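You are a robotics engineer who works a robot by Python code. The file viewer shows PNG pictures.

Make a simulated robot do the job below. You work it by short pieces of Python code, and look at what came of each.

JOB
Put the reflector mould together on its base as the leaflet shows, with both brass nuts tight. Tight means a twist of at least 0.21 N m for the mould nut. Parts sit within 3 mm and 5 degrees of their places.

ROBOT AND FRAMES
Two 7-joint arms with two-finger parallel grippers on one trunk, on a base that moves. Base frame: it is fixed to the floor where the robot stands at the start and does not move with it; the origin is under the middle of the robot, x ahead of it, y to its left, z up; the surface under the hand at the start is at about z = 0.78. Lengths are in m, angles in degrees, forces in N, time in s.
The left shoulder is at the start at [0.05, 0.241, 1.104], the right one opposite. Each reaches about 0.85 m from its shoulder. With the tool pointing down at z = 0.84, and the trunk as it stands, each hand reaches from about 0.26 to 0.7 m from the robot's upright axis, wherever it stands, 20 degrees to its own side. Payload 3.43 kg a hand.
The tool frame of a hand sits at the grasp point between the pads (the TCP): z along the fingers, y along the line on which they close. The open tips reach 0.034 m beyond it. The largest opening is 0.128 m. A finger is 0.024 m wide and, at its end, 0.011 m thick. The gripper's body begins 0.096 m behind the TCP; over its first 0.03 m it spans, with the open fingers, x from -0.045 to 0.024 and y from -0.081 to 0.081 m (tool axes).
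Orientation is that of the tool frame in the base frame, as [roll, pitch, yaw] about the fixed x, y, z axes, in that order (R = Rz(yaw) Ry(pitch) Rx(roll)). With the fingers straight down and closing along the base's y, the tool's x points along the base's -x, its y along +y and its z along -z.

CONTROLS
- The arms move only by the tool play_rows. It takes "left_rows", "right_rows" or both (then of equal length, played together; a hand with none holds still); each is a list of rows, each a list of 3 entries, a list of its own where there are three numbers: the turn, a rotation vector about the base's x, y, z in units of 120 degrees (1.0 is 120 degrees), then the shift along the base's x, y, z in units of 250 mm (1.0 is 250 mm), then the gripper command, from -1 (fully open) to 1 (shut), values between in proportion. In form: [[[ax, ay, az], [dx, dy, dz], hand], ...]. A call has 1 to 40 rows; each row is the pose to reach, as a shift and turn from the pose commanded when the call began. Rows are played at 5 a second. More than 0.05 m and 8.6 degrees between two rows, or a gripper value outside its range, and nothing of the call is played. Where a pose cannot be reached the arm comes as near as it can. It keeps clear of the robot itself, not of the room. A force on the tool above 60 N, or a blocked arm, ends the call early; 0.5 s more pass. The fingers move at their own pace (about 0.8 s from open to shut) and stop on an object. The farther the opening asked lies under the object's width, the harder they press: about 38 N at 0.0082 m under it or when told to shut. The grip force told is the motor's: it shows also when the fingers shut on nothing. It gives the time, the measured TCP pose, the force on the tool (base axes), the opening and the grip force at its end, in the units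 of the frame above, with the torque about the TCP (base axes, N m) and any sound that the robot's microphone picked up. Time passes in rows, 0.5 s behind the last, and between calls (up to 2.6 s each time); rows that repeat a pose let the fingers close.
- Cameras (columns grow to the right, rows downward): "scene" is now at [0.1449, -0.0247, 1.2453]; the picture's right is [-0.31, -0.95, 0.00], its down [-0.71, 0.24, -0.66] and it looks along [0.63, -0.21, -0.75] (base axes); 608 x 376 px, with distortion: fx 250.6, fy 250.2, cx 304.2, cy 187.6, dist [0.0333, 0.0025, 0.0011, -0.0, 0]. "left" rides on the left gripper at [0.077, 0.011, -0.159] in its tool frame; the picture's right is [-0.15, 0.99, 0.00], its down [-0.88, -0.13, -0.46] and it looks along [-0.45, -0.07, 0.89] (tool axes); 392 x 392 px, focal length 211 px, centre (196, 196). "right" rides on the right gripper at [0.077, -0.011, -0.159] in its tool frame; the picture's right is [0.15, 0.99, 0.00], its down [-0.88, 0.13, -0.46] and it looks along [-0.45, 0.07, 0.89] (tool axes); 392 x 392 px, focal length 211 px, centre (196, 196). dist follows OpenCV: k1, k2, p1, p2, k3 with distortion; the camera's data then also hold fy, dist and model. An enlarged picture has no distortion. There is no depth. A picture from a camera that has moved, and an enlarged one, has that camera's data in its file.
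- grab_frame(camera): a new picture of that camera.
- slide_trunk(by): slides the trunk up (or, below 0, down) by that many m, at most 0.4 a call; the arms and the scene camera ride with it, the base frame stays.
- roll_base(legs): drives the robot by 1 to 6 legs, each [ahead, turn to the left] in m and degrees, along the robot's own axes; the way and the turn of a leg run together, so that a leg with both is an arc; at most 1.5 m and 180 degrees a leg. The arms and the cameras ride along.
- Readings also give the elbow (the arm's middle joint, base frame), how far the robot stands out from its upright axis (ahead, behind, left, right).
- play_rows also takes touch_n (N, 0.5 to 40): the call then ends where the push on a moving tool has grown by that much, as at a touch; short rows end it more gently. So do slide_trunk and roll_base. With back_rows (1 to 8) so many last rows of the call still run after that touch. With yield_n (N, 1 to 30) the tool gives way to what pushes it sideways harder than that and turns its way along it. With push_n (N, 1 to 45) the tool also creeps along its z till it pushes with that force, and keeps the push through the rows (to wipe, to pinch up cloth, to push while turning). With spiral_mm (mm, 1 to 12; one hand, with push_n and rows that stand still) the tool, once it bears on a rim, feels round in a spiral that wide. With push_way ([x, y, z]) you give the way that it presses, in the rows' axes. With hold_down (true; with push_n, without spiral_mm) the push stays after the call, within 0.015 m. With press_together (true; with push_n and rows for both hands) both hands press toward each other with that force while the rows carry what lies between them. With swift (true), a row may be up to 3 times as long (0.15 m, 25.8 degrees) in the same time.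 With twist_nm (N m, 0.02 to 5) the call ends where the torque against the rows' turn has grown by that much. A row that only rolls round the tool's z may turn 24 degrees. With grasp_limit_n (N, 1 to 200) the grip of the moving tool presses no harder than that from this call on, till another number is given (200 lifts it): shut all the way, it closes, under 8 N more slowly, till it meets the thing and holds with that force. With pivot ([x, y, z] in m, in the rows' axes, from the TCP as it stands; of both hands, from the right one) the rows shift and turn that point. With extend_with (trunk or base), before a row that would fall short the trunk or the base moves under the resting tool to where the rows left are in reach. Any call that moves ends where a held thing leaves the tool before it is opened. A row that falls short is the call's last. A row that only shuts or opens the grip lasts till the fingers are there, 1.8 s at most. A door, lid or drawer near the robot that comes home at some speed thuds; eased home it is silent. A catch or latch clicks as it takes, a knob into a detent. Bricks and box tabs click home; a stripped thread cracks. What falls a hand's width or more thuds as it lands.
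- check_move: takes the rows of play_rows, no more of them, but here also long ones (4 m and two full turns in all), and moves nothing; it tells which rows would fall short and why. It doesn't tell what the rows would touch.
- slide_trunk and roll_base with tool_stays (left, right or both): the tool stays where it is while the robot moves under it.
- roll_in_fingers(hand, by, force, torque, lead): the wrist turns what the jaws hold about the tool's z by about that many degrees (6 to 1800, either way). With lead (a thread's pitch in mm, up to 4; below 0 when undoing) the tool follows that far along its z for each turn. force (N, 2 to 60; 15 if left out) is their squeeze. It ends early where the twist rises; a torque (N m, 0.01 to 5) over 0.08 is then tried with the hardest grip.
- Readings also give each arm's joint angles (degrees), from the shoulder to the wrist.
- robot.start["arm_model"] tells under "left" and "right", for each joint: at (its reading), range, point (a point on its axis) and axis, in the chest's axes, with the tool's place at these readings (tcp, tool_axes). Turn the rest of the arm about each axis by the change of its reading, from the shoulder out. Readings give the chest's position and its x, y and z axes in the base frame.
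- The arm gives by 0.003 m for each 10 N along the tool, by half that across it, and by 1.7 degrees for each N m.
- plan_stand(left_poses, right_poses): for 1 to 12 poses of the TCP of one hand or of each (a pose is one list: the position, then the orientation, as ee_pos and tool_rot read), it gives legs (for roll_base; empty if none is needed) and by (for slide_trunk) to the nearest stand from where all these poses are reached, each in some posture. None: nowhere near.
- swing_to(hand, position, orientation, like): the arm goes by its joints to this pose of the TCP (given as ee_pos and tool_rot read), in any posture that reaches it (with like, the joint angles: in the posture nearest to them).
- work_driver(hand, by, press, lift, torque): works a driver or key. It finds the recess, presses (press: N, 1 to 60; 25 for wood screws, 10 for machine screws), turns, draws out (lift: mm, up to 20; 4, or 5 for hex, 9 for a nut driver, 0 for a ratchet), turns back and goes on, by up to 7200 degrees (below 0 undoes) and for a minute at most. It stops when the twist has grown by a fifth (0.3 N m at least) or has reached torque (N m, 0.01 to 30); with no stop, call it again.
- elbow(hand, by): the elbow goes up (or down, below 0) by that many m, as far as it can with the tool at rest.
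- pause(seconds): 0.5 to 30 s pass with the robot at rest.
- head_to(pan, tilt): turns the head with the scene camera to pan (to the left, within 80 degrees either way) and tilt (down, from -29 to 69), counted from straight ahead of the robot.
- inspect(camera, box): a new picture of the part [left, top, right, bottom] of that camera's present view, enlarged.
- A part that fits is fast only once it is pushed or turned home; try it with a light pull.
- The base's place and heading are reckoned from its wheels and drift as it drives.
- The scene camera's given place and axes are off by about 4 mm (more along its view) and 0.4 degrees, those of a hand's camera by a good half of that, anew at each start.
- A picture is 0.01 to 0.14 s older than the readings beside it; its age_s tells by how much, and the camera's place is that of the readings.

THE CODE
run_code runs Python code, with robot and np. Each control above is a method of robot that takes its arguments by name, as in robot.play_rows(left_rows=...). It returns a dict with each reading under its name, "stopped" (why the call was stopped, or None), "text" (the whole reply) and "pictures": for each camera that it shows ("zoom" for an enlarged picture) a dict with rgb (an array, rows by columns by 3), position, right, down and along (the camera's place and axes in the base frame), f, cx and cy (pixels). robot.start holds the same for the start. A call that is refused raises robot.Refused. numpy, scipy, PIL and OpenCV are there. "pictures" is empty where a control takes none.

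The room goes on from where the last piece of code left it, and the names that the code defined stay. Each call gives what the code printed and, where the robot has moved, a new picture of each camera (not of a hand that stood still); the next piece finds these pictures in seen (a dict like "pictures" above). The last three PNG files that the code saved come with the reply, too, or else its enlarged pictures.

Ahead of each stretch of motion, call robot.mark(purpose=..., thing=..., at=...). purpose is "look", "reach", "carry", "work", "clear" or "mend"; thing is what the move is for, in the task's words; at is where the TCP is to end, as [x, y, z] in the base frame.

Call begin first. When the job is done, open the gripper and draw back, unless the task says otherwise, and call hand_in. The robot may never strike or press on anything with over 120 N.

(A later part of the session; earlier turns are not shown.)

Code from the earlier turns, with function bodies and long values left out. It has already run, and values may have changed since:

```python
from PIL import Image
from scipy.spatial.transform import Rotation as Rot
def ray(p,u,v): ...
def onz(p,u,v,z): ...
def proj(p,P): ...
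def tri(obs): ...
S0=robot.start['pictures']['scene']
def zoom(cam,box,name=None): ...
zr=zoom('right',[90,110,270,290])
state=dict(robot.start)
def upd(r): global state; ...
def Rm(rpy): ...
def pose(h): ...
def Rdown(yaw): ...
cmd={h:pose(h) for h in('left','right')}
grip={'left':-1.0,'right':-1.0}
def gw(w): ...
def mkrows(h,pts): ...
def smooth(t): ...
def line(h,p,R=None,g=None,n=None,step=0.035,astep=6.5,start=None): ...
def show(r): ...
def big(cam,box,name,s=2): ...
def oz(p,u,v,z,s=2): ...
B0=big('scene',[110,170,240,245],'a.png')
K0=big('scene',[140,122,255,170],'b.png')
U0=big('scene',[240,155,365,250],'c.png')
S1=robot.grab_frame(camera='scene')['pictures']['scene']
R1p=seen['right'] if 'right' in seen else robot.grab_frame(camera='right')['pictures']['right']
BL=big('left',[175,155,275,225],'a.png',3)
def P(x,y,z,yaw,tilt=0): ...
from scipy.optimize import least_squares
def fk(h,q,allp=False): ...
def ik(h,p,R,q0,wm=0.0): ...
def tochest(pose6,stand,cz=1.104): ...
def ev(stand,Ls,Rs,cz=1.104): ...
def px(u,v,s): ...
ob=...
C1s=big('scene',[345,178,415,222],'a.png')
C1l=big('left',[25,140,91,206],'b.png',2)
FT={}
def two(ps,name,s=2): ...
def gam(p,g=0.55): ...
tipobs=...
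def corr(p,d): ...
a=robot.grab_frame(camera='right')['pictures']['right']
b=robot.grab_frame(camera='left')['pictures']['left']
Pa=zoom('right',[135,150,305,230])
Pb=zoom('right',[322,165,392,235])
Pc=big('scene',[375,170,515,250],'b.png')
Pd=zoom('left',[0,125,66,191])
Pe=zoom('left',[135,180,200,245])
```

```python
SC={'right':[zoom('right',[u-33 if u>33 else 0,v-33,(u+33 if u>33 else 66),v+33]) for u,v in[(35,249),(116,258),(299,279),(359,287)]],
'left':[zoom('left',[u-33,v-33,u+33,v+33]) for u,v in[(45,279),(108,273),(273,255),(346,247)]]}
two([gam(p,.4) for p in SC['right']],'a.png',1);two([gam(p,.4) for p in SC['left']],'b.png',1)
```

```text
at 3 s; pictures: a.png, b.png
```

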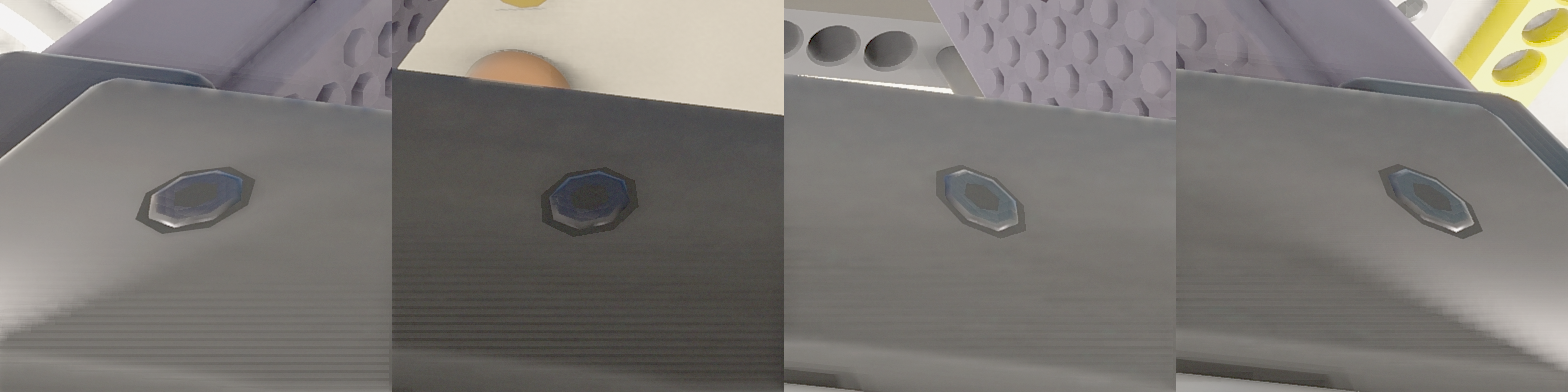

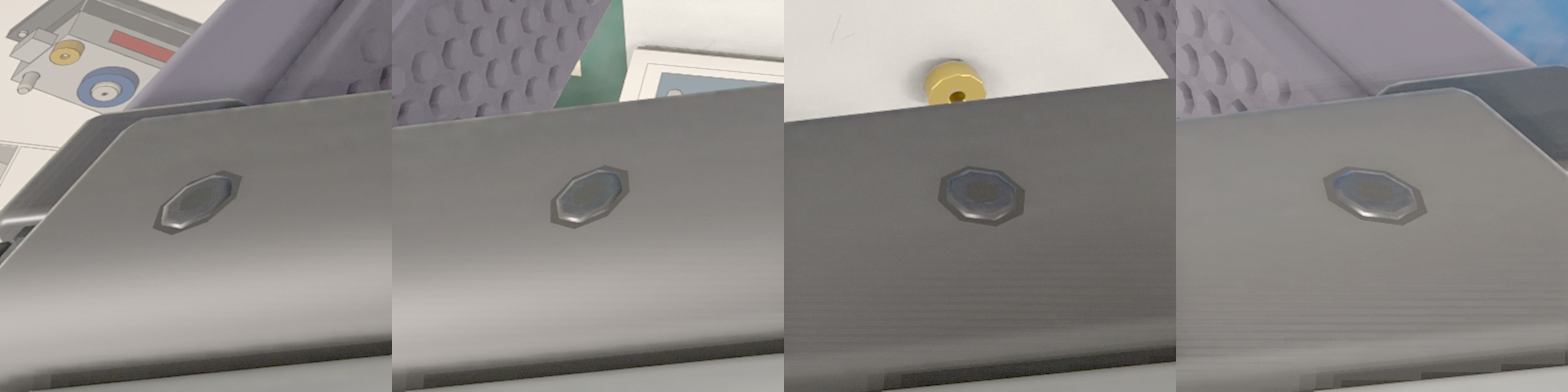

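```python
OBS=[]  # (cam, pic, name, u, v, sigma, epoch)
EP=0
def strip(p): return {k:v for k,v in p.items() if k!='rgb'}
def add(cam,p,s,d,sig=1.0,ep=None,dx=0):
    for n,(u,v) in d.items(): OBS.append((cam,strip(p),n,*px(u-dx,v,s),sig,EP if ep is None else ep))
add('scene',B0,2,{n:v[0] for n,v in ob.items()});add('left',BL,3,{n:v[1] for n,v in ob.items()})
add('scene',C1s,2,dict(c1=(579,328),s1=(817,577),s2=(675,613)));add('left',C1l,2,dict(c1=(296,410),s1=(212,267),s2=(303,256),pcbL=(259,68)))
add('right',zr,3,dict(c1=(380,483),s1=(313,357),s2=(375,365),Ubig=(838,506),Unl=(1014,568),Ufl=(838,890),Ufr=(679,842),Ucen=(838,712),pcbL=(415,251),pcbR=(42,92),yN=(1105,830),y1=(1071,875)),.7)
add('scene',U0,2,dict(Ubig=(748,506),Unl=(513,525),Ufl=(482,138),Ufr=(682,125),Ucen=(605,308),yN=(187,322),yF=(227,55),y1=(196,262),scBR=(10,291)))
add('left',FT['l'][0],2,dict(Ubig=(216,78),Unl=(524,98),Ufl=(573,693)))
add('right',Pa,2,dict(pcbR=(445,294),pcbL=(706,328),bNR=(70,382),bFR=(66,468),bFL=(429,511)),.7)
add('right',Pb,2,dict(Ubig=(1288,373),Ucen=(1279,719)),dx=784)
add('right',FT['r'][1],2,dict(pcbL=(1306,257)),dx=784)
add('scene',Pc,2,dict(pcbL=(124,551),pcbR=(594,534),bNR=(1094,300),bFR=(1007,175),bFL=(398,193),c1=(28,263)))
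add('left',Pd,2,dict(pcbL=(556,246),bFL=(164,655),c1=(592,589)))
add('left',Pe,2,dict(yN=(1169,193),yF=(1132,602),y1=(1161,284),scBR=(1396,270),thick=(1525,286),rkR=(1232,747)),dx=784)
add('scene',K0,2,dict(rkR=(1118,438)))
TOBS=[] # tool-frame obs: (hand, cam-in-tool pic, kind, params, u, v)
MOUNT={}
def intool(h,p):
    p0,R0=pose(h);q=strip(p);q['position']=R0.inv().apply(p['position']-p0)
    for k in('right','down','along'): q[k]=R0.inv().apply(np.array(p[k]))
    return q
for h in('right','left'):
    for i,uv,(x,sg) in tipobs[h]: TOBS.append((h,intool(h,FT[h[0]][i]),'tip',(np.sign(x),sg,.064),*px(*uv,2)))
for h,L in dict(right=[(195.5,200),(197.5,201.5),(197,201),(254,201)],left=[(197,202.5),(198,196.5),(197.5,196),(199,196)]).items():
    for i,uv in enumerate(L): TOBS.append((h,intool(h,SC[h][i]),'screw',i,*uv))
CAL={c:np.zeros(6) for c in('left','right','scene')};PT={};EPT={0:np.zeros(6)};GX=np.array([.0117,.034,.024,-.105,.04,.068])
ZPRI={}
def eptf(e,X):  # landmark frame -> base frame of that epoch
    return Rot.from_rotvec(e[3:]).apply(X-np.array([.5,0,.8]))+np.array([.5,0,.8])+e[:3]
def BA(verbose=True):
    global GX
    names=sorted({o[2] for o in OBS if sum(q[2]==o[2] for q in OBS)>1})
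    for n in names:
        if n not in PT: PT[n]=tri([(corr(o[1],CAL[o[0]]),o[3],o[4]) for o in OBS if o[2]==n])[0]
    eps=[e for e in sorted(EPT) if e!=EP]
    cams=('left','right','scene');O=[o for o in OBS if o[2] in names]
    groups={}
    for o in O: groups.setdefault((o[0],tuple(o[1]['position']),o[1]['cx'],o[1]['cy'],o[1]['f'],o[6]),[]).append(o)
    idx={n:i for i,n in enumerate(names)}
    x0=np.r_[np.concatenate([CAL[c] for c in cams]),GX,np.concatenate([EPT[e] for e in eps]+[np.zeros(0)]),np.concatenate([PT[n] for n in names])]
    def un(x):
        return {c:x[6*i:6*i+6] for i,c in enumerate(cams)},x[18:24],{e:x[24+6*i:30+6*i] for i,e in enumerate(eps)},x[24+6*len(eps):].reshape(-1,3)
    lab=[]
    def f(x):
        C,g,E,X=un(x);r=[];first=not lab
        for key,os in groups.items():
            Y=X[[idx[o[2]] for o in os]]
            if key[5]!=EP: Y=eptf(E[key[5]],Y)
            r.append(((proj(corr(os[0][1],C[key[0]]),Y)-[[o[3],o[4]] for o in os])/np.array([[o[5]] for o in os])).ravel())
            if first: lab.extend([(o[0],o[2],o[6]) for o in os])
        for h,p,kind,a,u,v in TOBS:
            Y=[a[0]*g[0],a[1]*a[2],g[1]] if kind=='tip' else [g[2],[-g[5],-g[4],g[4],g[5]][a],g[3]]
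            r.append(proj(corr(p,C[h]),Y)[0]-[u,v])
            if first: lab.append((h,kind,a))
        for c in cams: r.append(np.r_[C[c][:2]/.003,C[c][2]/.007,C[c][3:]/np.radians(.35)])
        r.append([(g[0]-.0117)/.0005,(g[1]-.034)/.0005,(g[2]-.024)/.002])
        for e in eps: r.append(E[e]/[.03,.03,.001,.002,.002,.05])
        r.append([(X[idx[n]][2]-z)/s for n,(z,s) in ZPRI.items() if n in idx])
        return np.concatenate(r)
    s=least_squares(f,x0,loss='soft_l1',f_scale=2.,x_scale=1e-3,max_nfev=30)
    C,g,E,X=un(s.x);CAL.update(C);GX=g;EPT.update(E)
    for n in names: PT[n]=X[idx[n]]
    res=s.fun[:2*len(lab)].reshape(-1,2)
    if verbose:
        for c in cams: print(c,C[c][:3]*1000,np.degrees(C[c][3:]))
        print('grip geo',g,'rms',np.sqrt((res**2).mean()),{e:np.r_[v[:3]*1000,np.degrees(v[3:])] for e,v in E.items()})
        for l,r_ in zip(lab,res):
            if np.linalg.norm(r_)>2.5: print('  ',l,r_)
BA()
for n in PT: print(n,PT[n])
```

```text
left [ 0.7613 -2.5243  0.731 ] [ 0.0555 -0.1128 -0.0109]
right [-2.096  -0.718   9.9018] [-0.0946 -0.2662 -0.1639]
scene [ 3.1746  3.4792 -5.3189] [-0.1158  0.1827 -0.4121]
grip geo [ 0.0114  0.0339  0.0221 -0.1025  0.0294  0.0535] rms 0.6808901769841785 {}
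   ('right', 'Ubig', 0) [1.7481 1.8109]
   ('right', 'Ucen', 0) [1.6313 2.0215]
   ('right', 'tip', (np.float64(-1.0), -1, 0.064)) [-0.1686 -3.4229]
Ubig [ 0.4086 -0.1516  0.8102]
Ucen [ 0.4836 -0.1368  0.8113]
Ufl [ 0.5625 -0.1221  0.8071]
Ufr [ 0.5493 -0.1829  0.8066]
Unl [ 0.4229 -0.0918  0.8068]
bFL [ 0.4297 -0.4191  0.7856]
bFR [ 0.3847 -0.5833  0.7853]
bNR [ 0.3424 -0.5713  0.7855]
c1 [ 0.4214 -0.2948  0.8116]
cen [0.5523 0.1348 0.8033]
pcbL [ 0.3564 -0.293   0.7787]
pcbR [ 0.3251 -0.4048  0.7789]
pl [0.5619 0.1702 0.8026]
pr [0.542  0.1    0.8033]
rkR [ 0.7006 -0.0404  0.7814]
s1 [ 0.3963 -0.3257  0.7762]
s2 [ 0.3972 -0.3051  0.7755]
sBL [0.6013 0.1951 0.8489]
sFR [0.5027 0.0739 0.85  ]
scBR [0.5639 0.0269 0.7863]
scFL [0.5407 0.2427 0.7855]
scFR [0.4867 0.0483 0.7856]
thick [0.5627 0.0576 0.8041]
thin [0.5417 0.2125 0.8024]
y1 [ 0.5608 -0.0289  0.7835]
yF [ 0.6494 -0.0554  0.7842]
yN [ 0.5375 -0.0221  0.7837]
at 3 s; pictures: none, as the robot has not moved
```

```python
from PIL import ImageDraw
from scipy.ndimage import map_coordinates,gaussian_filter
def cc(cam,p): return corr(p,CAL[cam])
def circ(c,r,n=72,a0=0,a1=360):
    t=np.radians(np.linspace(a0,a1,n,endpoint=(a1-a0)<360));return np.array(c)+r*np.stack([np.cos(t),np.sin(t),0*t],1)
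def overlay(p,items,s=2,g=1.0):
    im=Image.fromarray(gam(p,g)['rgb']).resize((p['rgb'].shape[1]*s,p['rgb'].shape[0]*s),Image.LANCZOS);d=ImageDraw.Draw(im)
    for k,X in enumerate(items):
        col=['#0f0','#f0f','#0ff','#ff0','#f00'][k%5]
        for u,v in (proj(p,X)+.5)*s-.5: d.ellipse([u-1,v-1,u+1,v+1],fill=col)
    return im
def hcat(ims,name):
    im=Image.new('RGB',(sum(i.width for i in ims),max(i.height for i in ims)));x=0
    for i in ims: im.paste(i,(x,0));x+=i.width
    im.save(name)
def fitpts(p,pts,s,z=None,c0=None,r=None,xy=None):
    # circle through picked pixels: unknowns are those left None
    def g(x):
        x=list(x);c=[*(xy if xy is not None else (x.pop(0),x.pop(0))),z if z is not None else x.pop(0)];rr=r if r is not None else x.pop(0);return np.array(c),rr
    x0=([] if xy is not None else list(c0[:2]))+([] if z is not None else [c0[2]])+([] if r is not None else [.01])
    def f(x):
        c,rr=g(x);return [np.linalg.norm(onz(p,*px(u,v,s),c[2])-c)-rr for u,v in pts]
    so=least_squares(f,x0,x_scale=1e-3);return (*g(so.x),np.abs(so.fun).max())
q=cc('scene',C1s)
print('rim',fitpts(q,[(400,345),(731,395),(600,497),(500,472),(700,465),(430,277)],2,c0=[0,0,.804],xy=PT['c1'][:2]))
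print('bottom',fitpts(q,[(367,470),(440,586),(550,617),(640,595)],2,c0=[0,0,.776],xy=PT['c1'][:2],r=.021))
q=cc('left',BL)
print('pocket bottom L',fitpts(q,[(645,695),(700,724),(760,715),(805,675)],3,c0=[0,0,.785],xy=PT['pl'][:2],r=.0215))
print('pocket bottom R',fitpts(q,[(335,655),(410,692),(470,678),(508,640)],3,c0=[0,0,.785],xy=PT['pr'][:2],r=.0215))
print('pocket top',fitpts(q,[(325,645),(420,734),(523,640),(425,558)],3,z=PT['pr'][2],c0=PT['pr']))
overlay(cc('scene',B0),[circ(PT['pl'],.0228),circ(PT['pl']-[0,0,.018],.0215),circ(PT['pr'],.0228),circ(PT['pr']-[0,0,.020],.0215)],2,.6).save('a.png')
```

```text
rim (array([ 0.4214, -0.2948,  0.8038]), np.float64(0.021492933694969008), np.float64(0.0002461843578556444))
bottom (array([ 0.4214, -0.2948,  0.7761]), 0.021, np.float64(0.0005932931916335579))
pocket bottom L (array([0.5619, 0.1702, 0.7847]), 0.0215, np.float64(0.0005397329679973466))
pocket bottom R (array([0.542 , 0.1   , 0.7864]), 0.0215, np.float64(0.0009066844822365021))
pocket top (array([0.5426, 0.1001, 0.8033]), np.float64(0.02252808908124528), np.float64(4.82128613855104e-05))
at 3 s; pictures: a.png
```

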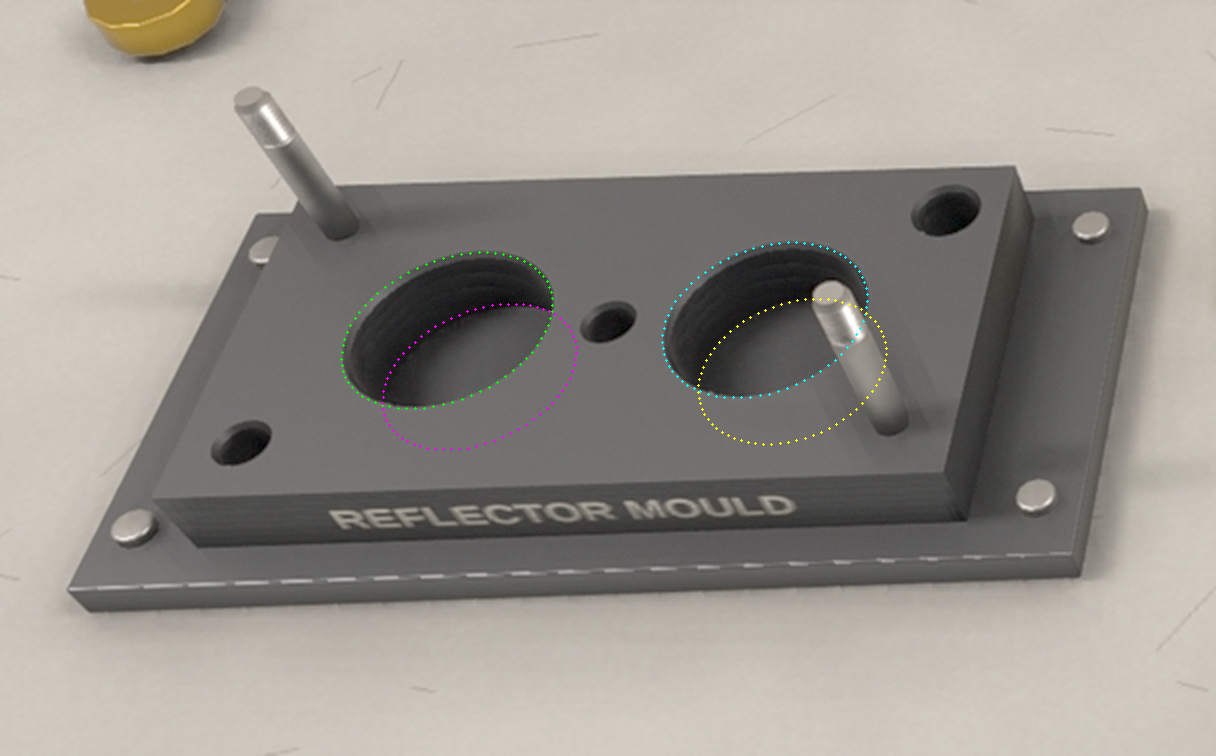

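```python
from scipy.interpolate import CubicSpline,PchipInterpolator
from scipy.spatial.transform import Slerp
def path(h,wps,R=None,g=None,v=0.036,w=7.0,nmin=2,rspan=(0,1),gspan=(0,1),rv=None,rc=0.03):
    # flowing path through way points (corners rounded), eased at both ends
    p0,R0=pose(h);g0=grip[h];R=R0 if R is None else R;g=g0 if g is None else g
    Pn=[p0]+[np.array(a,float) for a in wps];dense=[Pn[0]]
    for i in range(1,len(Pn)-1):
        a,b,c=Pn[i-1:i+2];la,lc=np.linalg.norm(a-b),np.linalg.norm(c-b);k=min(rc,la*.5,lc*.5)
        A=b+(a-b)/la*k;C=b+(c-b)/lc*k
        dense+=[(1-t)**2*A+2*t*(1-t)*b+t*t*C for t in np.linspace(0,1,12)]
    dense=np.array(dense+[Pn[-1]]);s=np.r_[0,np.cumsum(np.linalg.norm(np.diff(dense,axis=0),axis=1)+1e-9)];L=s[-1]
    rv=(R*R0.inv()).as_rotvec() if rv is None else np.radians(rv);ang=np.degrees(np.linalg.norm(rv))
    def ease(t,a=0.2):
        k=1/(1-a);return np.where(t<a,k*t*t/(2*a),np.where(t>1-a,1-k*(1-t)**2/(2*a),k*(t-a/2)))
    n=int(max(nmin,np.ceil(1.25*max(L/v,ang/w/(rspan[1]-rspan[0])))))
    if n>40: n=40
    out=[]
    for e in ease(np.arange(1,n+1)/n):
        fr=np.clip((e-rspan[0])/(rspan[1]-rspan[0]),0,1);fg=np.clip((e-gspan[0])/(gspan[1]-gspan[0]),0,1)
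        out.append((np.array([np.interp(e*L,s,dense[:,j]) for j in range(3)]),Rot.from_rotvec(rv*fr)*R0,g0+(g-g0)*fg))
    return out
def rows(h,pts):
    cmd[h]=pose(h);return mkrows(h,pts)
def play(h,pts,check=False,quiet=False,**kw):
    rw=rows(h,pts)
    if check:
        t=robot.check_move(**{h+'_rows':rw})['text']
        if not t.startswith('every row'): print('CHECK:',t);raise RuntimeError('not in reach')
    r=upd(robot.play_rows(**{h+'_rows':rw},**kw));grip[h]=pts[-1][2]
    if not quiet: rep(h,r)
    return r
STD=('clock','left_','right_','trunk travel','robot x','stands out','chest ','head pan','left joints','right joints')
def rep(h,r):
    print('t',r['clock'],h,r[h+'_ee_pos'],r[h+'_tool_rot'],'F',r[h+'_force'],'T',r[h+'_wrist_torque'],'w',r[h+'_width'],'gf',r[h+'_grip_force'],'q',r[h+'_joint angles'],'stop:',r['stopped'])
    for l in r['text'].split('\n'):
        if not l.startswith(STD): print('   >',l)
def tcpview(h,X,half=33):
    p=robot.grab_frame(camera=h)['pictures'][h];u,v=proj(cc(h,p),X)[0]
    H,W=p['rgb'].shape[:2];hx=half*W/H
    u=np.clip(u,hx,W-hx);v=np.clip(v,half,H-half)
    return zoom(h,[round(u-hx),round(v-half),round(u+hx),round(v+half)])
c1=PT['c1'].copy()
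robot.mark(purpose='reach',thing='copper core',at=[c1[0],c1[1],0.830])
pts=path('right',[[c1[0],c1[1],0.93],[c1[0],c1[1],0.865]],Rdown(-16),gw(0.068))
r=play('right',pts,check=True)
V=tcpview('right',c1-[0,0,.005],45)
overlay(cc('right',V),[circ(c1,.004),circ(c1-[0,0,.0078],.0215),circ(c1-[0,0,.0355],.021)],3).save('a.png')
```

```text
t 6.4 right [0.4224, -0.2916, 0.8648] [-179.6, 0.2, 164.1] F [0.1, 0.5, -0.2] T [0.01, -0.01, -0.01] w 0.0682 gf 0.1 q [70.9, 60.3, -67.7, 111.8, -97.0, 98.8, -115.1] stop: None
at 6 s; pictures: scene, right, a.png
```

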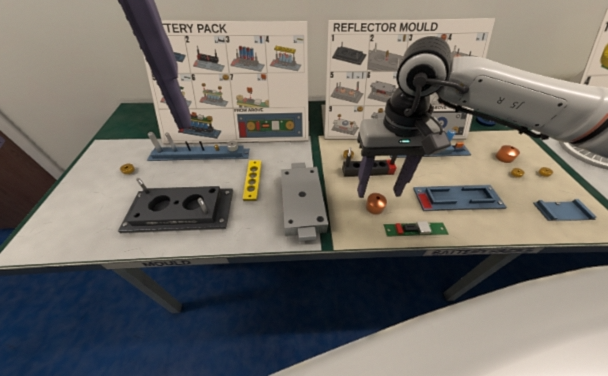

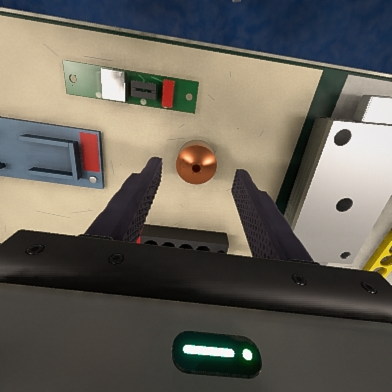

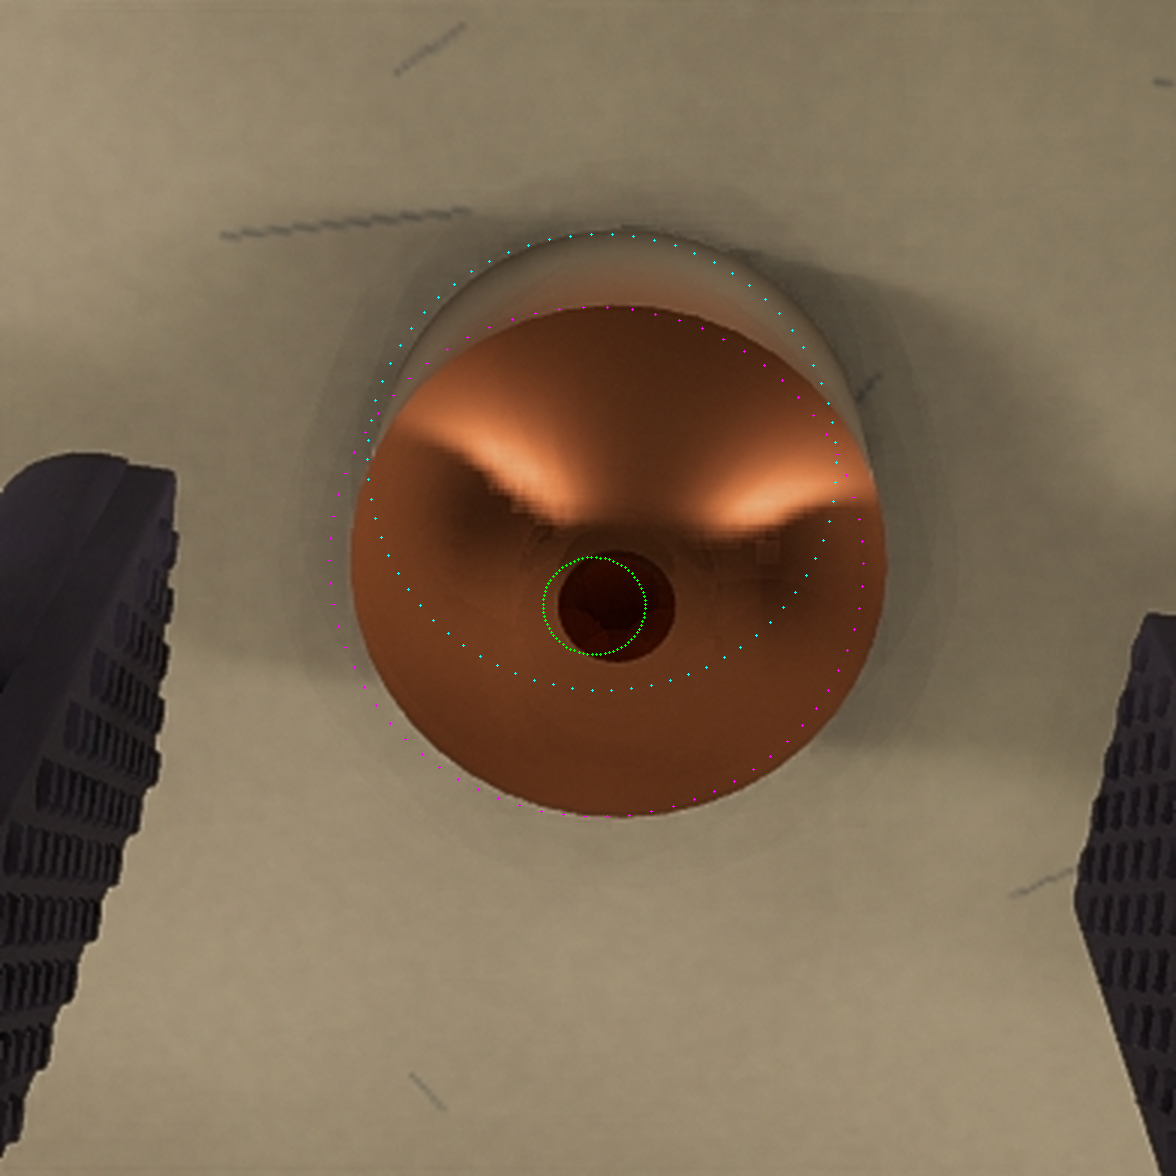

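```python
V1=V
Qa=zoom('right',[310,110,392,192]);Qb=zoom('right',[310,190,392,272]);two([Qa,Qb],'a.png')
Qc=zoom('right',[50,50,210,210]);two([Qc],'b.png',3)
Qd=big('scene',[345,165,425,215],'c.png')
```

```text
at 6 s; pictures: a.png, b.png, c.png
```

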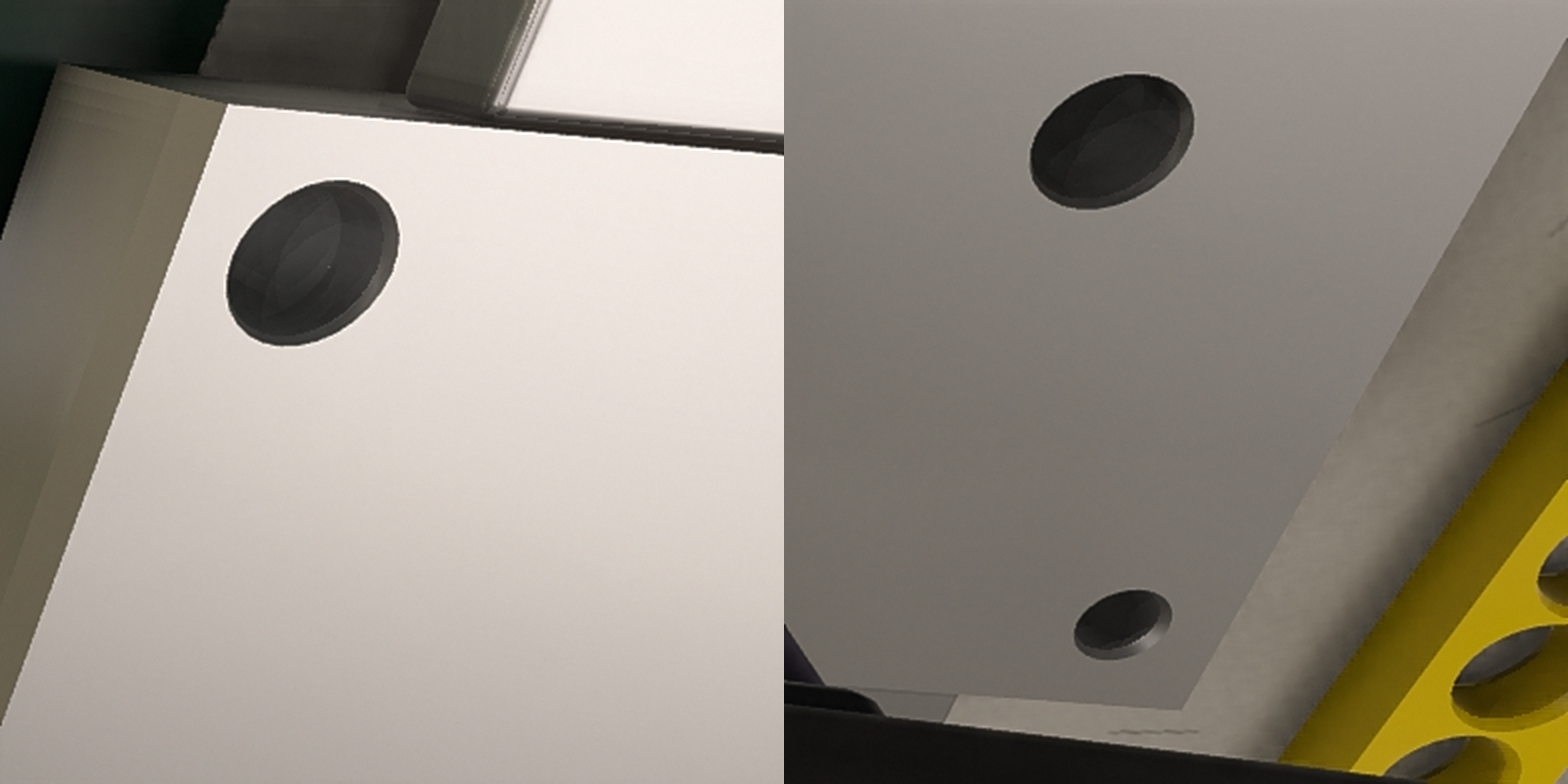

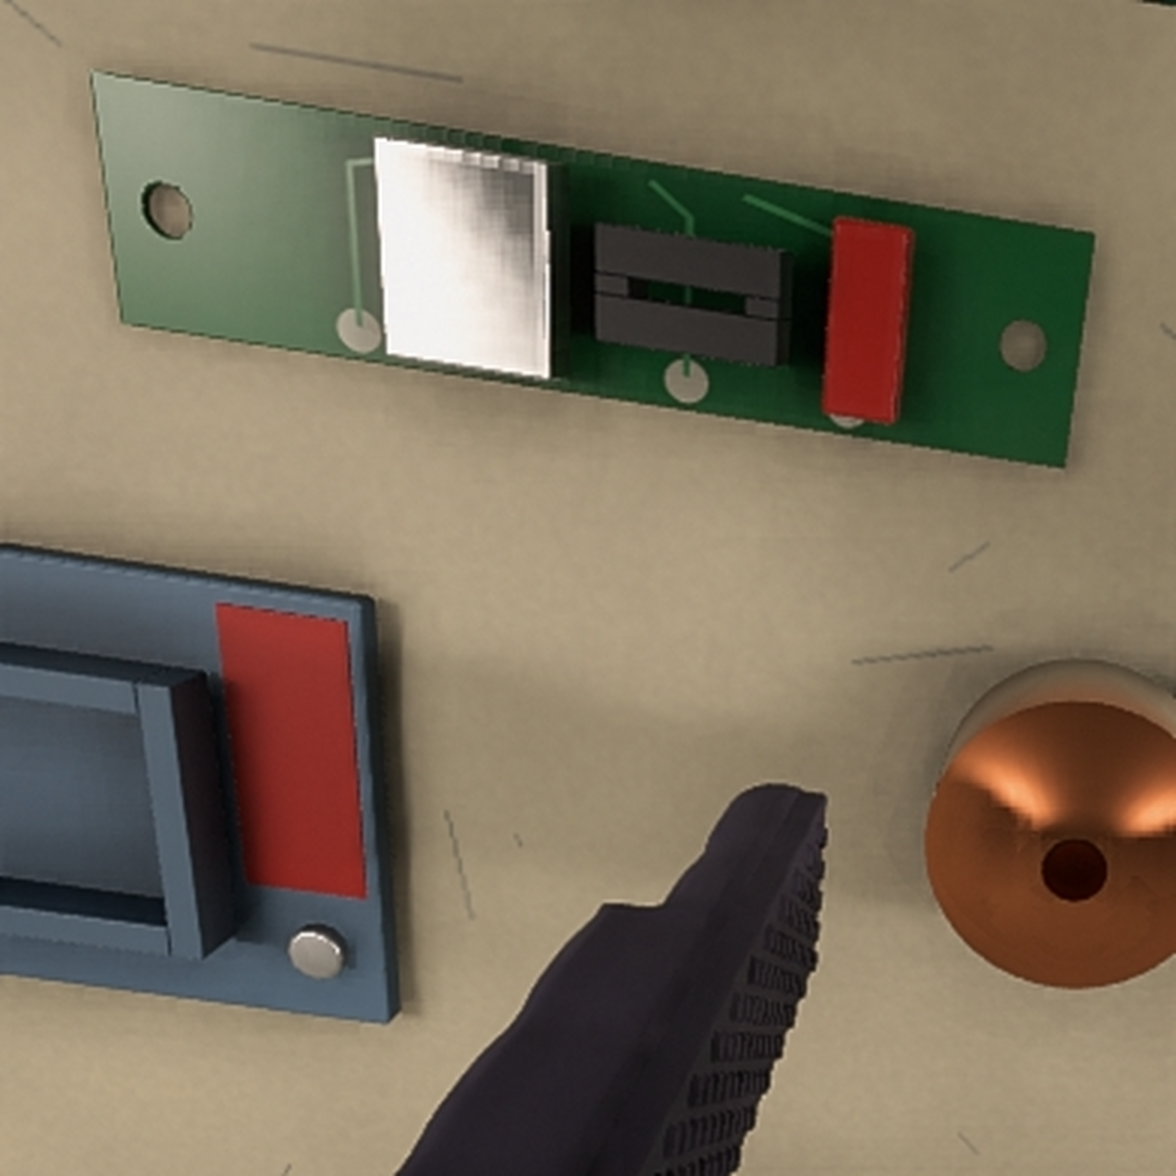

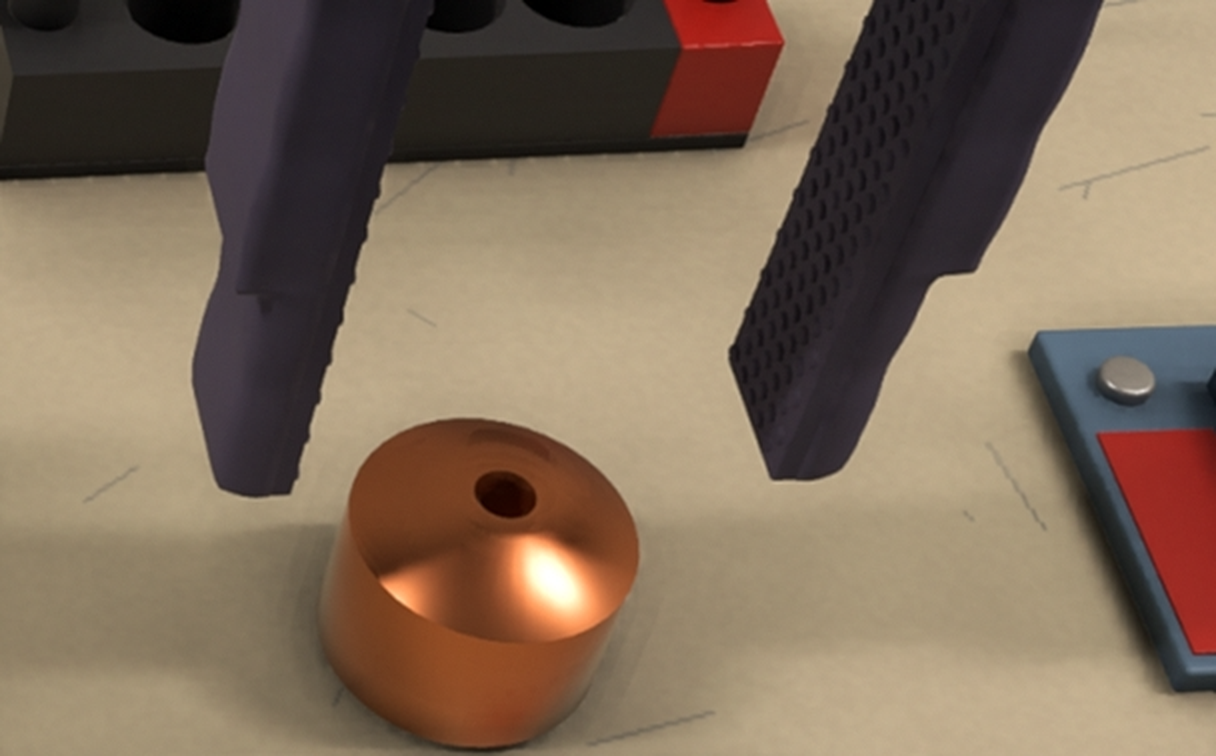

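```python
add('right',V1,3,dict(c1=(617,606),s1=(222,237),s2=(469,210)),.7)
add('right',Qa,2,dict(Ubig=(313,263)));add('right',Qb,2,dict(Ucen=(1112,141),Ufl=(1123,624)),dx=784)
add('right',Qc,3,dict(pcbR=(167,209),pcbL=(1023,345),bFL=(316,952)),.7)
add('scene',Qd,2,dict(c1=(505,495),bFL=(1126,378),s1=(714,712),s2=(589,745)))
hw=state['right_width']/2
for uv,a in[((176,471),(1,-1,hw)),((1149,614),(1,1,hw)),((1074,903),(-1,1,hw))]: TOBS.append(('right',intool('right',V1),'tip',a,*px(*uv,3)))
for uv,a in[((291,493),(1,1,hw)),((771,478),(1,-1,hw)),((728,355),(-1,-1,hw))]: TOBS.append(('scene',intool('right',Qd),'tip',a,*px(*uv,2)))
BA()
for n in PT: print(n,PT[n])
print(fitpts(cc('right',V1),[(351,560),(887,565),(620,305),(620,817)],3,z=.804,c0=PT['c1']))
```

```text
left [ 1.1166 -2.7815  0.5706] [-0.0372 -0.1797 -0.0232]
right [-2.6386 -1.0852  9.9876] [-0.3073 -0.1527 -0.2503]
scene [ 4.4086  2.3825 -5.2848] [-0.0752  0.0254 -0.4294]
grip geo [ 0.0115  0.0339  0.0209 -0.1012  0.0301  0.0549] rms 1.063696203672592 {}
   ('right', 'tip', (np.float64(1.0), -1, 0.064)) [ 1.0901 -4.9024]
   ('right', 'tip', (np.float64(-1.0), -1, 0.064)) [ 0.4184 -6.306 ]
   ('right', 'tip', (np.float64(1.0), 1, 0.064)) [ 2.9842 -2.1586]
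   ('right', 'tip', (1, -1, 0.0341)) [-1.3368  2.6281]
   ('right', 'tip', (1, 1, 0.0341)) [-4.9906  2.0305]
   ('right', 'tip', (-1, 1, 0.0341)) [-4.1697  1.6919]
   ('scene', 'tip', (1, 1, 0.0341)) [ 3.0619 -2.1801]
Ubig [ 0.4087 -0.1516  0.8114]
Ucen [ 0.4837 -0.1368  0.8125]
Ufl [ 0.5602 -0.1208  0.8116]
Ufr [ 0.5492 -0.1822  0.809 ]
Unl [ 0.423  -0.0917  0.8088]
bFL [ 0.4297 -0.4177  0.7876]
bFR [ 0.3865 -0.5832  0.7855]
bNR [ 0.3442 -0.5713  0.7858]
c1 [ 0.4209 -0.2931  0.8151]
cen [0.5512 0.1343 0.8067]
pcbL [ 0.3569 -0.2928  0.7799]
pcbR [ 0.3262 -0.4041  0.7797]
pl [0.5605 0.1694 0.8061]
pr [0.5411 0.0996 0.8065]
rkR [ 0.6985 -0.0399  0.7855]
s1 [ 0.3965 -0.3243  0.7794]
s2 [ 0.3969 -0.3031  0.7794]
sBL [0.5995 0.1941 0.8525]
sFR [0.5022 0.0736 0.8525]
scBR [0.5629 0.0268 0.7895]
scFL [0.5393 0.2415 0.7893]
scFR [0.4863 0.0481 0.7884]
thick [0.5617 0.0575 0.8072]
thin [0.5404 0.2115 0.806 ]
y1 [ 0.5601 -0.0288  0.7864]
yF [ 0.6477 -0.0549  0.788 ]
yN [ 0.537  -0.022   0.7864]
(array([ 0.422 , -0.2932,  0.804 ]), np.float64(0.021576001145297587), np.float64(9.74287845536409e-06))
at 6 s; pictures: none, as the robot has not moved
```

```python
def mnt(h,p,pos,rot):
    R0=Rm(rot);A=np.array([p['right'],p['down'],p['along']]).T
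    return R0.inv().apply(p['position']-np.array(pos))*1000,(R0.inv()*Rot.from_matrix(A)).as_euler('xyz',degrees=True)
st=robot.start
print(mnt('right',st['pictures']['right'],st['right_ee_pos'],st['right_tool_rot']))
print(mnt('right',r['pictures']['right'],r['right_ee_pos'],r['right_tool_rot']),r['pictures']['right']['position'])
print(mnt('right',V1,r['right_ee_pos'],r['right_tool_rot']),V1['position'],Qa['position'])
print(mnt('right',R1p,[0.2483, -0.4625, 1.0216],[179.8, 0.0, 163.8]),R1p['position'],Pa['position'])
print(mnt('left',st['pictures']['left'],st['left_ee_pos'],st['left_tool_rot']))
g=robot.grab_frame(camera='left');print(g.keys(),g['text']);print(mnt('left',g['pictures']['left'],r['left_ee_pos'],r['left_tool_rot']),g['pictures']['left']['position'],BL['position'])
print(r['pictures']['scene']['position'],Qd['position'],r['pictures']['scene']['along'],Qd['along'],S0['along'])
print(r['chest position'],r['chest axes'],r['robot x, y, heading'])
```

```text
(array([  78.1   ,  -11.3425, -159.7406]), array([-27.0998,  -0.1124,  81.6036]))
Traceback (most recent call last):
  File "code23", line 6, in <module>
    print(mnt('right',r['pictures']['right'],r['right_ee_pos'],r['right_tool_rot']),r['pictures']['right']['position'])
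                      ~~~~~~~~~~~~~^^^^^^^^^
KeyError: 'right'
at 6 s; pictures: none, as the robot has not moved
```

```python
print(mnt('right',V1,r['right_ee_pos'],r['right_tool_rot']),V1['position'],Qa['position'],V1['along'],Qa['along'])
print(mnt('right',R1p,[0.2483, -0.4625, 1.0216],[179.8, 0.0, 163.8]),R1p['position'],Pa['position'],R1p['along'],Pa['along'])
print(mnt('left',st['pictures']['left'],st['left_ee_pos'],st['left_tool_rot']))
g=robot.grab_frame(camera='left');print(g.keys(),g['text']);print(mnt('left',g['pictures']['left'],r['left_ee_pos'],r['left_tool_rot']),g['pictures']['left']['position'],BL['position'])
print(Qd['position'],Qd['along'],S0['along'])
print(r['chest position'],r['chest axes'],r['robot x, y, heading'],r['left_ee_pos'],r['left_tool_rot'])
try:
    c=robot.check_move(right_rows=[[[0,0,0],[0,0,0],grip['right']]]);print(c)
except Exception as e: print(e)
```

```text
(array([  77.0152,   -9.4912, -160.2075]), array([-27.05  ,  -0.0063,  81.5346])) [ 0.3455 -0.2784  1.0248] [ 0.3455 -0.2784  1.0248] [ 0.4522 -0.0658 -0.8894] [ 0.4522 -0.0658 -0.8894]
(array([  76.3795,  -10.3845, -160.2372]), array([-27.1585,  -0.0098,  81.4188])) [ 0.1719 -0.4517  1.1818] [ 0.1719 -0.4517  1.1818] [ 0.4533 -0.0577 -0.8895] [ 0.4533 -0.0577 -0.8895]
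(array([  74.4395,    9.5917, -159.2471]), array([-27.0612,   0.0302,  98.3765]))
dict_keys(['stopped', 'text', 'taken', 'pictures']) taken
(array([  74.4222,    9.7221, -159.2473]), array([-27.0635,   0.0312,  98.4699])) [0.2862 0.0985 1.3098] [0.2864 0.0987 1.3097]
[ 0.1449 -0.0247  1.248 ] [ 0.6253 -0.2058 -0.7528] [ 0.6253 -0.2058 -0.7528]
[0.0004, 0.001, 1.106] [[1.0, 0.0, 0.0], [0.0, 1.0, 0.0], [0.0, 0.0, 1.0]] [-0.0019, 0.002, -0.1] [0.3609, 0.0885, 1.1507] [-179.9, 0.1, 180.0]
{'stopped': None, 'text': 'every row is in reach', 'every row is in reach': '', 'pictures': {}}
at 6 s; pictures: scene
```

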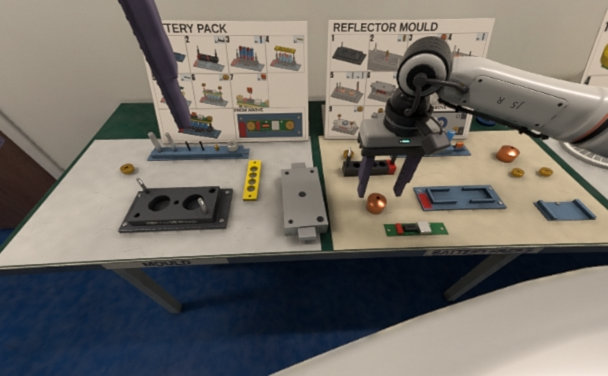

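```python
MOUNT={'right':(np.array([.077,-.011,-.1595]),Rot.from_euler('xyz',[-27.1,0,81.5],degrees=True)),'left':(np.array([.077,.011,-.1595]),Rot.from_euler('xyz',[-27.1,0,98.5],degrees=True))}
def tcp_of(h,p):
    A=Rot.from_matrix(np.array([p['right'],p['down'],p['along']]).T);R=A*MOUNT[h][1].inv()
    return np.array(p['position'])-R.apply(MOUNT[h][0]),R
def asmount(h,p):
    q=strip(p);q['position']=MOUNT[h][0];q['right'],q['down'],q['along']=MOUNT[h][1].as_matrix().T;return q
def rel(p,p0,R0):
    q=strip(p);q['position']=R0.inv().apply(p['position']-p0)
    for k in('right','down','along'): q[k]=R0.inv().apply(np.array(p[k]))
    return q
TOBS=[(h,asmount(h,p) if h!='scene' else rel(Qd,*tcp_of('right',V1)),k,a,u,v) for h,p,k,a,u,v in TOBS]
BA()
for n in('c1','s1','cen','Ubig','Unl','Ufl','Ufr'): print(n,PT[n])
def pose(h):
    return tcp_of(h,robot.grab_frame(camera=h)['pictures'][h])
for h in('left','right'):
    p,R=pose(h);print(h,p,R.as_euler('xyz',degrees=True),state[h+'_ee_pos'])
print(fitpts(cc('right',V1),[(351,560),(887,565),(620,305),(620,817)],3,z=PT['c1'][2]-.0078,c0=PT['c1']))
```

```text
left [ 0.1507 -0.1012  2.2472] [ 0.1717 -0.1166 -0.0028]
right [-1.8377  0.0483  9.782 ] [-0.2336 -0.1693 -0.2636]
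scene [ 2.8038  1.2719 -3.8037] [-0.1393  0.124  -0.3914]
grip geo [ 0.0115  0.034   0.0216 -0.1017  0.0297  0.0541] rms 0.8000276456519669 {}
   ('right', 's2', 0) [0.7761 2.4079]
   ('right', 'tip', (np.float64(-1.0), -1, 0.064)) [-0.4508 -4.3117]
   ('left', 'tip', (np.float64(-1.0), -1, 0.064)) [0.6457 3.6692]
c1 [ 0.4218 -0.2925  0.815 ]
s1 [ 0.3974 -0.3238  0.7791]
cen [0.5513 0.1336 0.8076]
Ubig [ 0.4094 -0.1511  0.812 ]
Unl [ 0.4235 -0.0912  0.81  ]
Ufl [ 0.5605 -0.1204  0.8123]
Ufr [ 0.5491 -0.1816  0.8098]
left [0.3634 0.0874 1.1504] [-179.9362    0.0684 -179.9699] [0.3609, 0.0885, 1.1507]
right [ 0.4227 -0.2902  0.8654] [-179.5865    0.1517  164.065 ] [0.4224, -0.2916, 0.8648]
(array([ 0.4218, -0.2924,  0.8072]), np.float64(0.021306109853174826), np.float64(4.610017295358232e-06))
at 6 s; pictures: none, as the robot has not moved
```

```python
def hold(pts,g,n=1): return pts+[(pts[-1][0],pts[-1][1],g)]*n
def pp(h):
    p,R=pose(h);print(h,'TCP',p,R.as_euler('xyz',degrees=True));return p,R
pts=hold(path('right',[[.4218,-.2924,.833]],Rdown(-16),v=.015),1.0,1)
r=play('right',pts);pg,Rg=pp('right')
V=tcpview('right',PT['c1']-[0,0,.005],45);two([V],'a.png',3)
```

```text
t 8.4 right [0.4203, -0.2941, 0.832] [-179.9, 0.0, 164.3] F [1.0, 0.4, -0.5] T [-0.01, -0.04, -0.01] w 0.0411 gf 37.1 q [67.1, 61.1, -69.3, 111.4, -100.0, 94.4, -116.2] stop: None
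right TCP [ 0.4221 -0.2938  0.8327] [-179.9673    0.1241  164.1198]
at 8 s; pictures: scene, right, a.png
```

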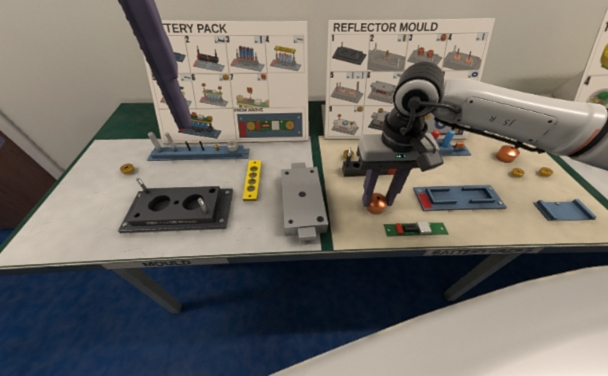

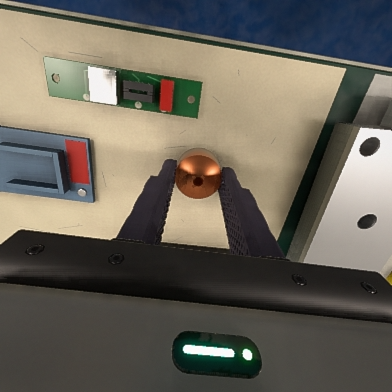

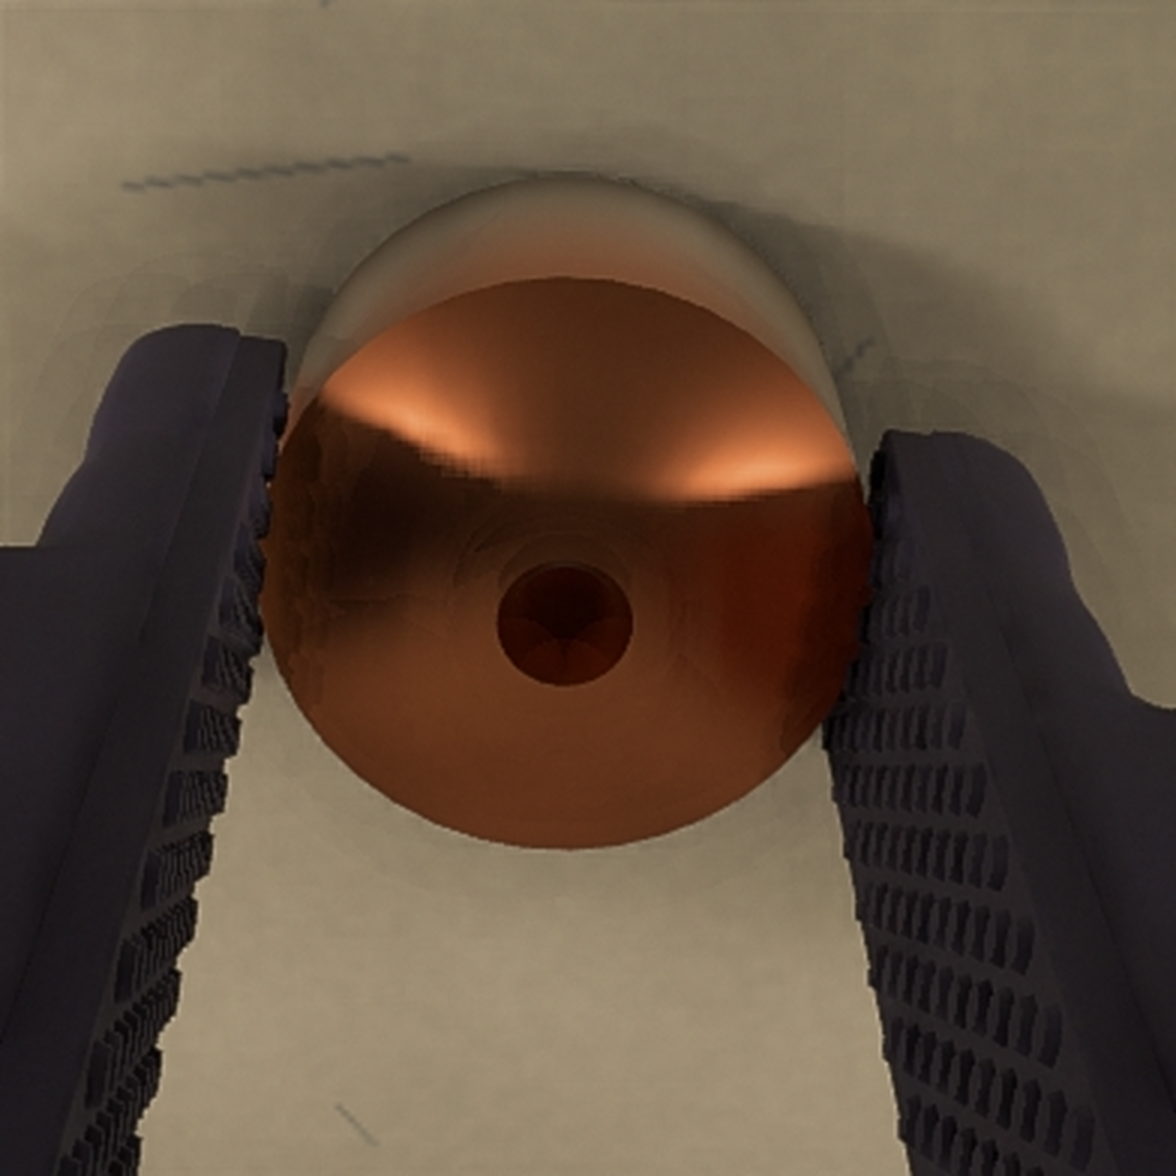

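```python
Vc1=V
c,rr,e=fitpts(cc('right',V),[(570,277),(570,850),(400,327),(760,344),(350,772),(790,768)],3,z=.8072,c0=PT['c1']);print(c,rr,e)
core_in=Rg.inv().apply(c-pg);print('rim centre in tool',core_in)
q=cc('scene',S1)
def uv(X): return np.array([.961*X[0]-.277*X[1],.277*X[0]+.961*X[1],X[2]])
def xy(U): return np.array([.961*U[0]+.277*U[1],-.277*U[0]+.961*U[1],U[2]])
for nm,bl,br,tl,tr in[('R',(324.5,138.5),(469,136),(328.5,19.5),(495.5,17.5)),('L',(166,141.5),(309,139.5),None,(307.5,19.5))]:
    A=onz(q,*bl,.781);B=onz(q,*br,.781);e=(B-A)/np.linalg.norm(B-A)
    o,d=ray(q,*tr);t=((B-o)@e)/(d@e);print(nm,uv(A),uv(B),'top right',uv(o+t*d))
Rg0=big('scene',[465,85,608,175],'a.png');q2=cc('scene',Rg0)
print('third leaflet',uv(onz(q,572,121,.78)))
print('edge',[uv(onz(q,*p,.777)) for p in[(0,268),(300,253),(600,246.5)]])
```

```text
[ 0.4221 -0.2936  0.8072] 0.021325550668772533 0.00022147877989900366
rim centre in tool [0.0001 0.0001 0.0255]
R [ 0.7411 -0.0697  0.781 ] [ 0.7393 -0.4999  0.781 ] top right [ 0.8876 -0.5006  1.0385]
L [0.7371 0.3907 0.781 ] [ 0.7376 -0.0233  0.781 ] top right [ 0.9355 -0.0231  1.0293]
third leaflet [ 0.8016 -0.8422  0.78  ]
edge [array([0.3709, 0.5687, 0.777 ]), array([0.3767, 0.0116, 0.777 ]), array([ 0.3797, -0.5907,  0.777 ])]
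at 8 s; pictures: a.png
```

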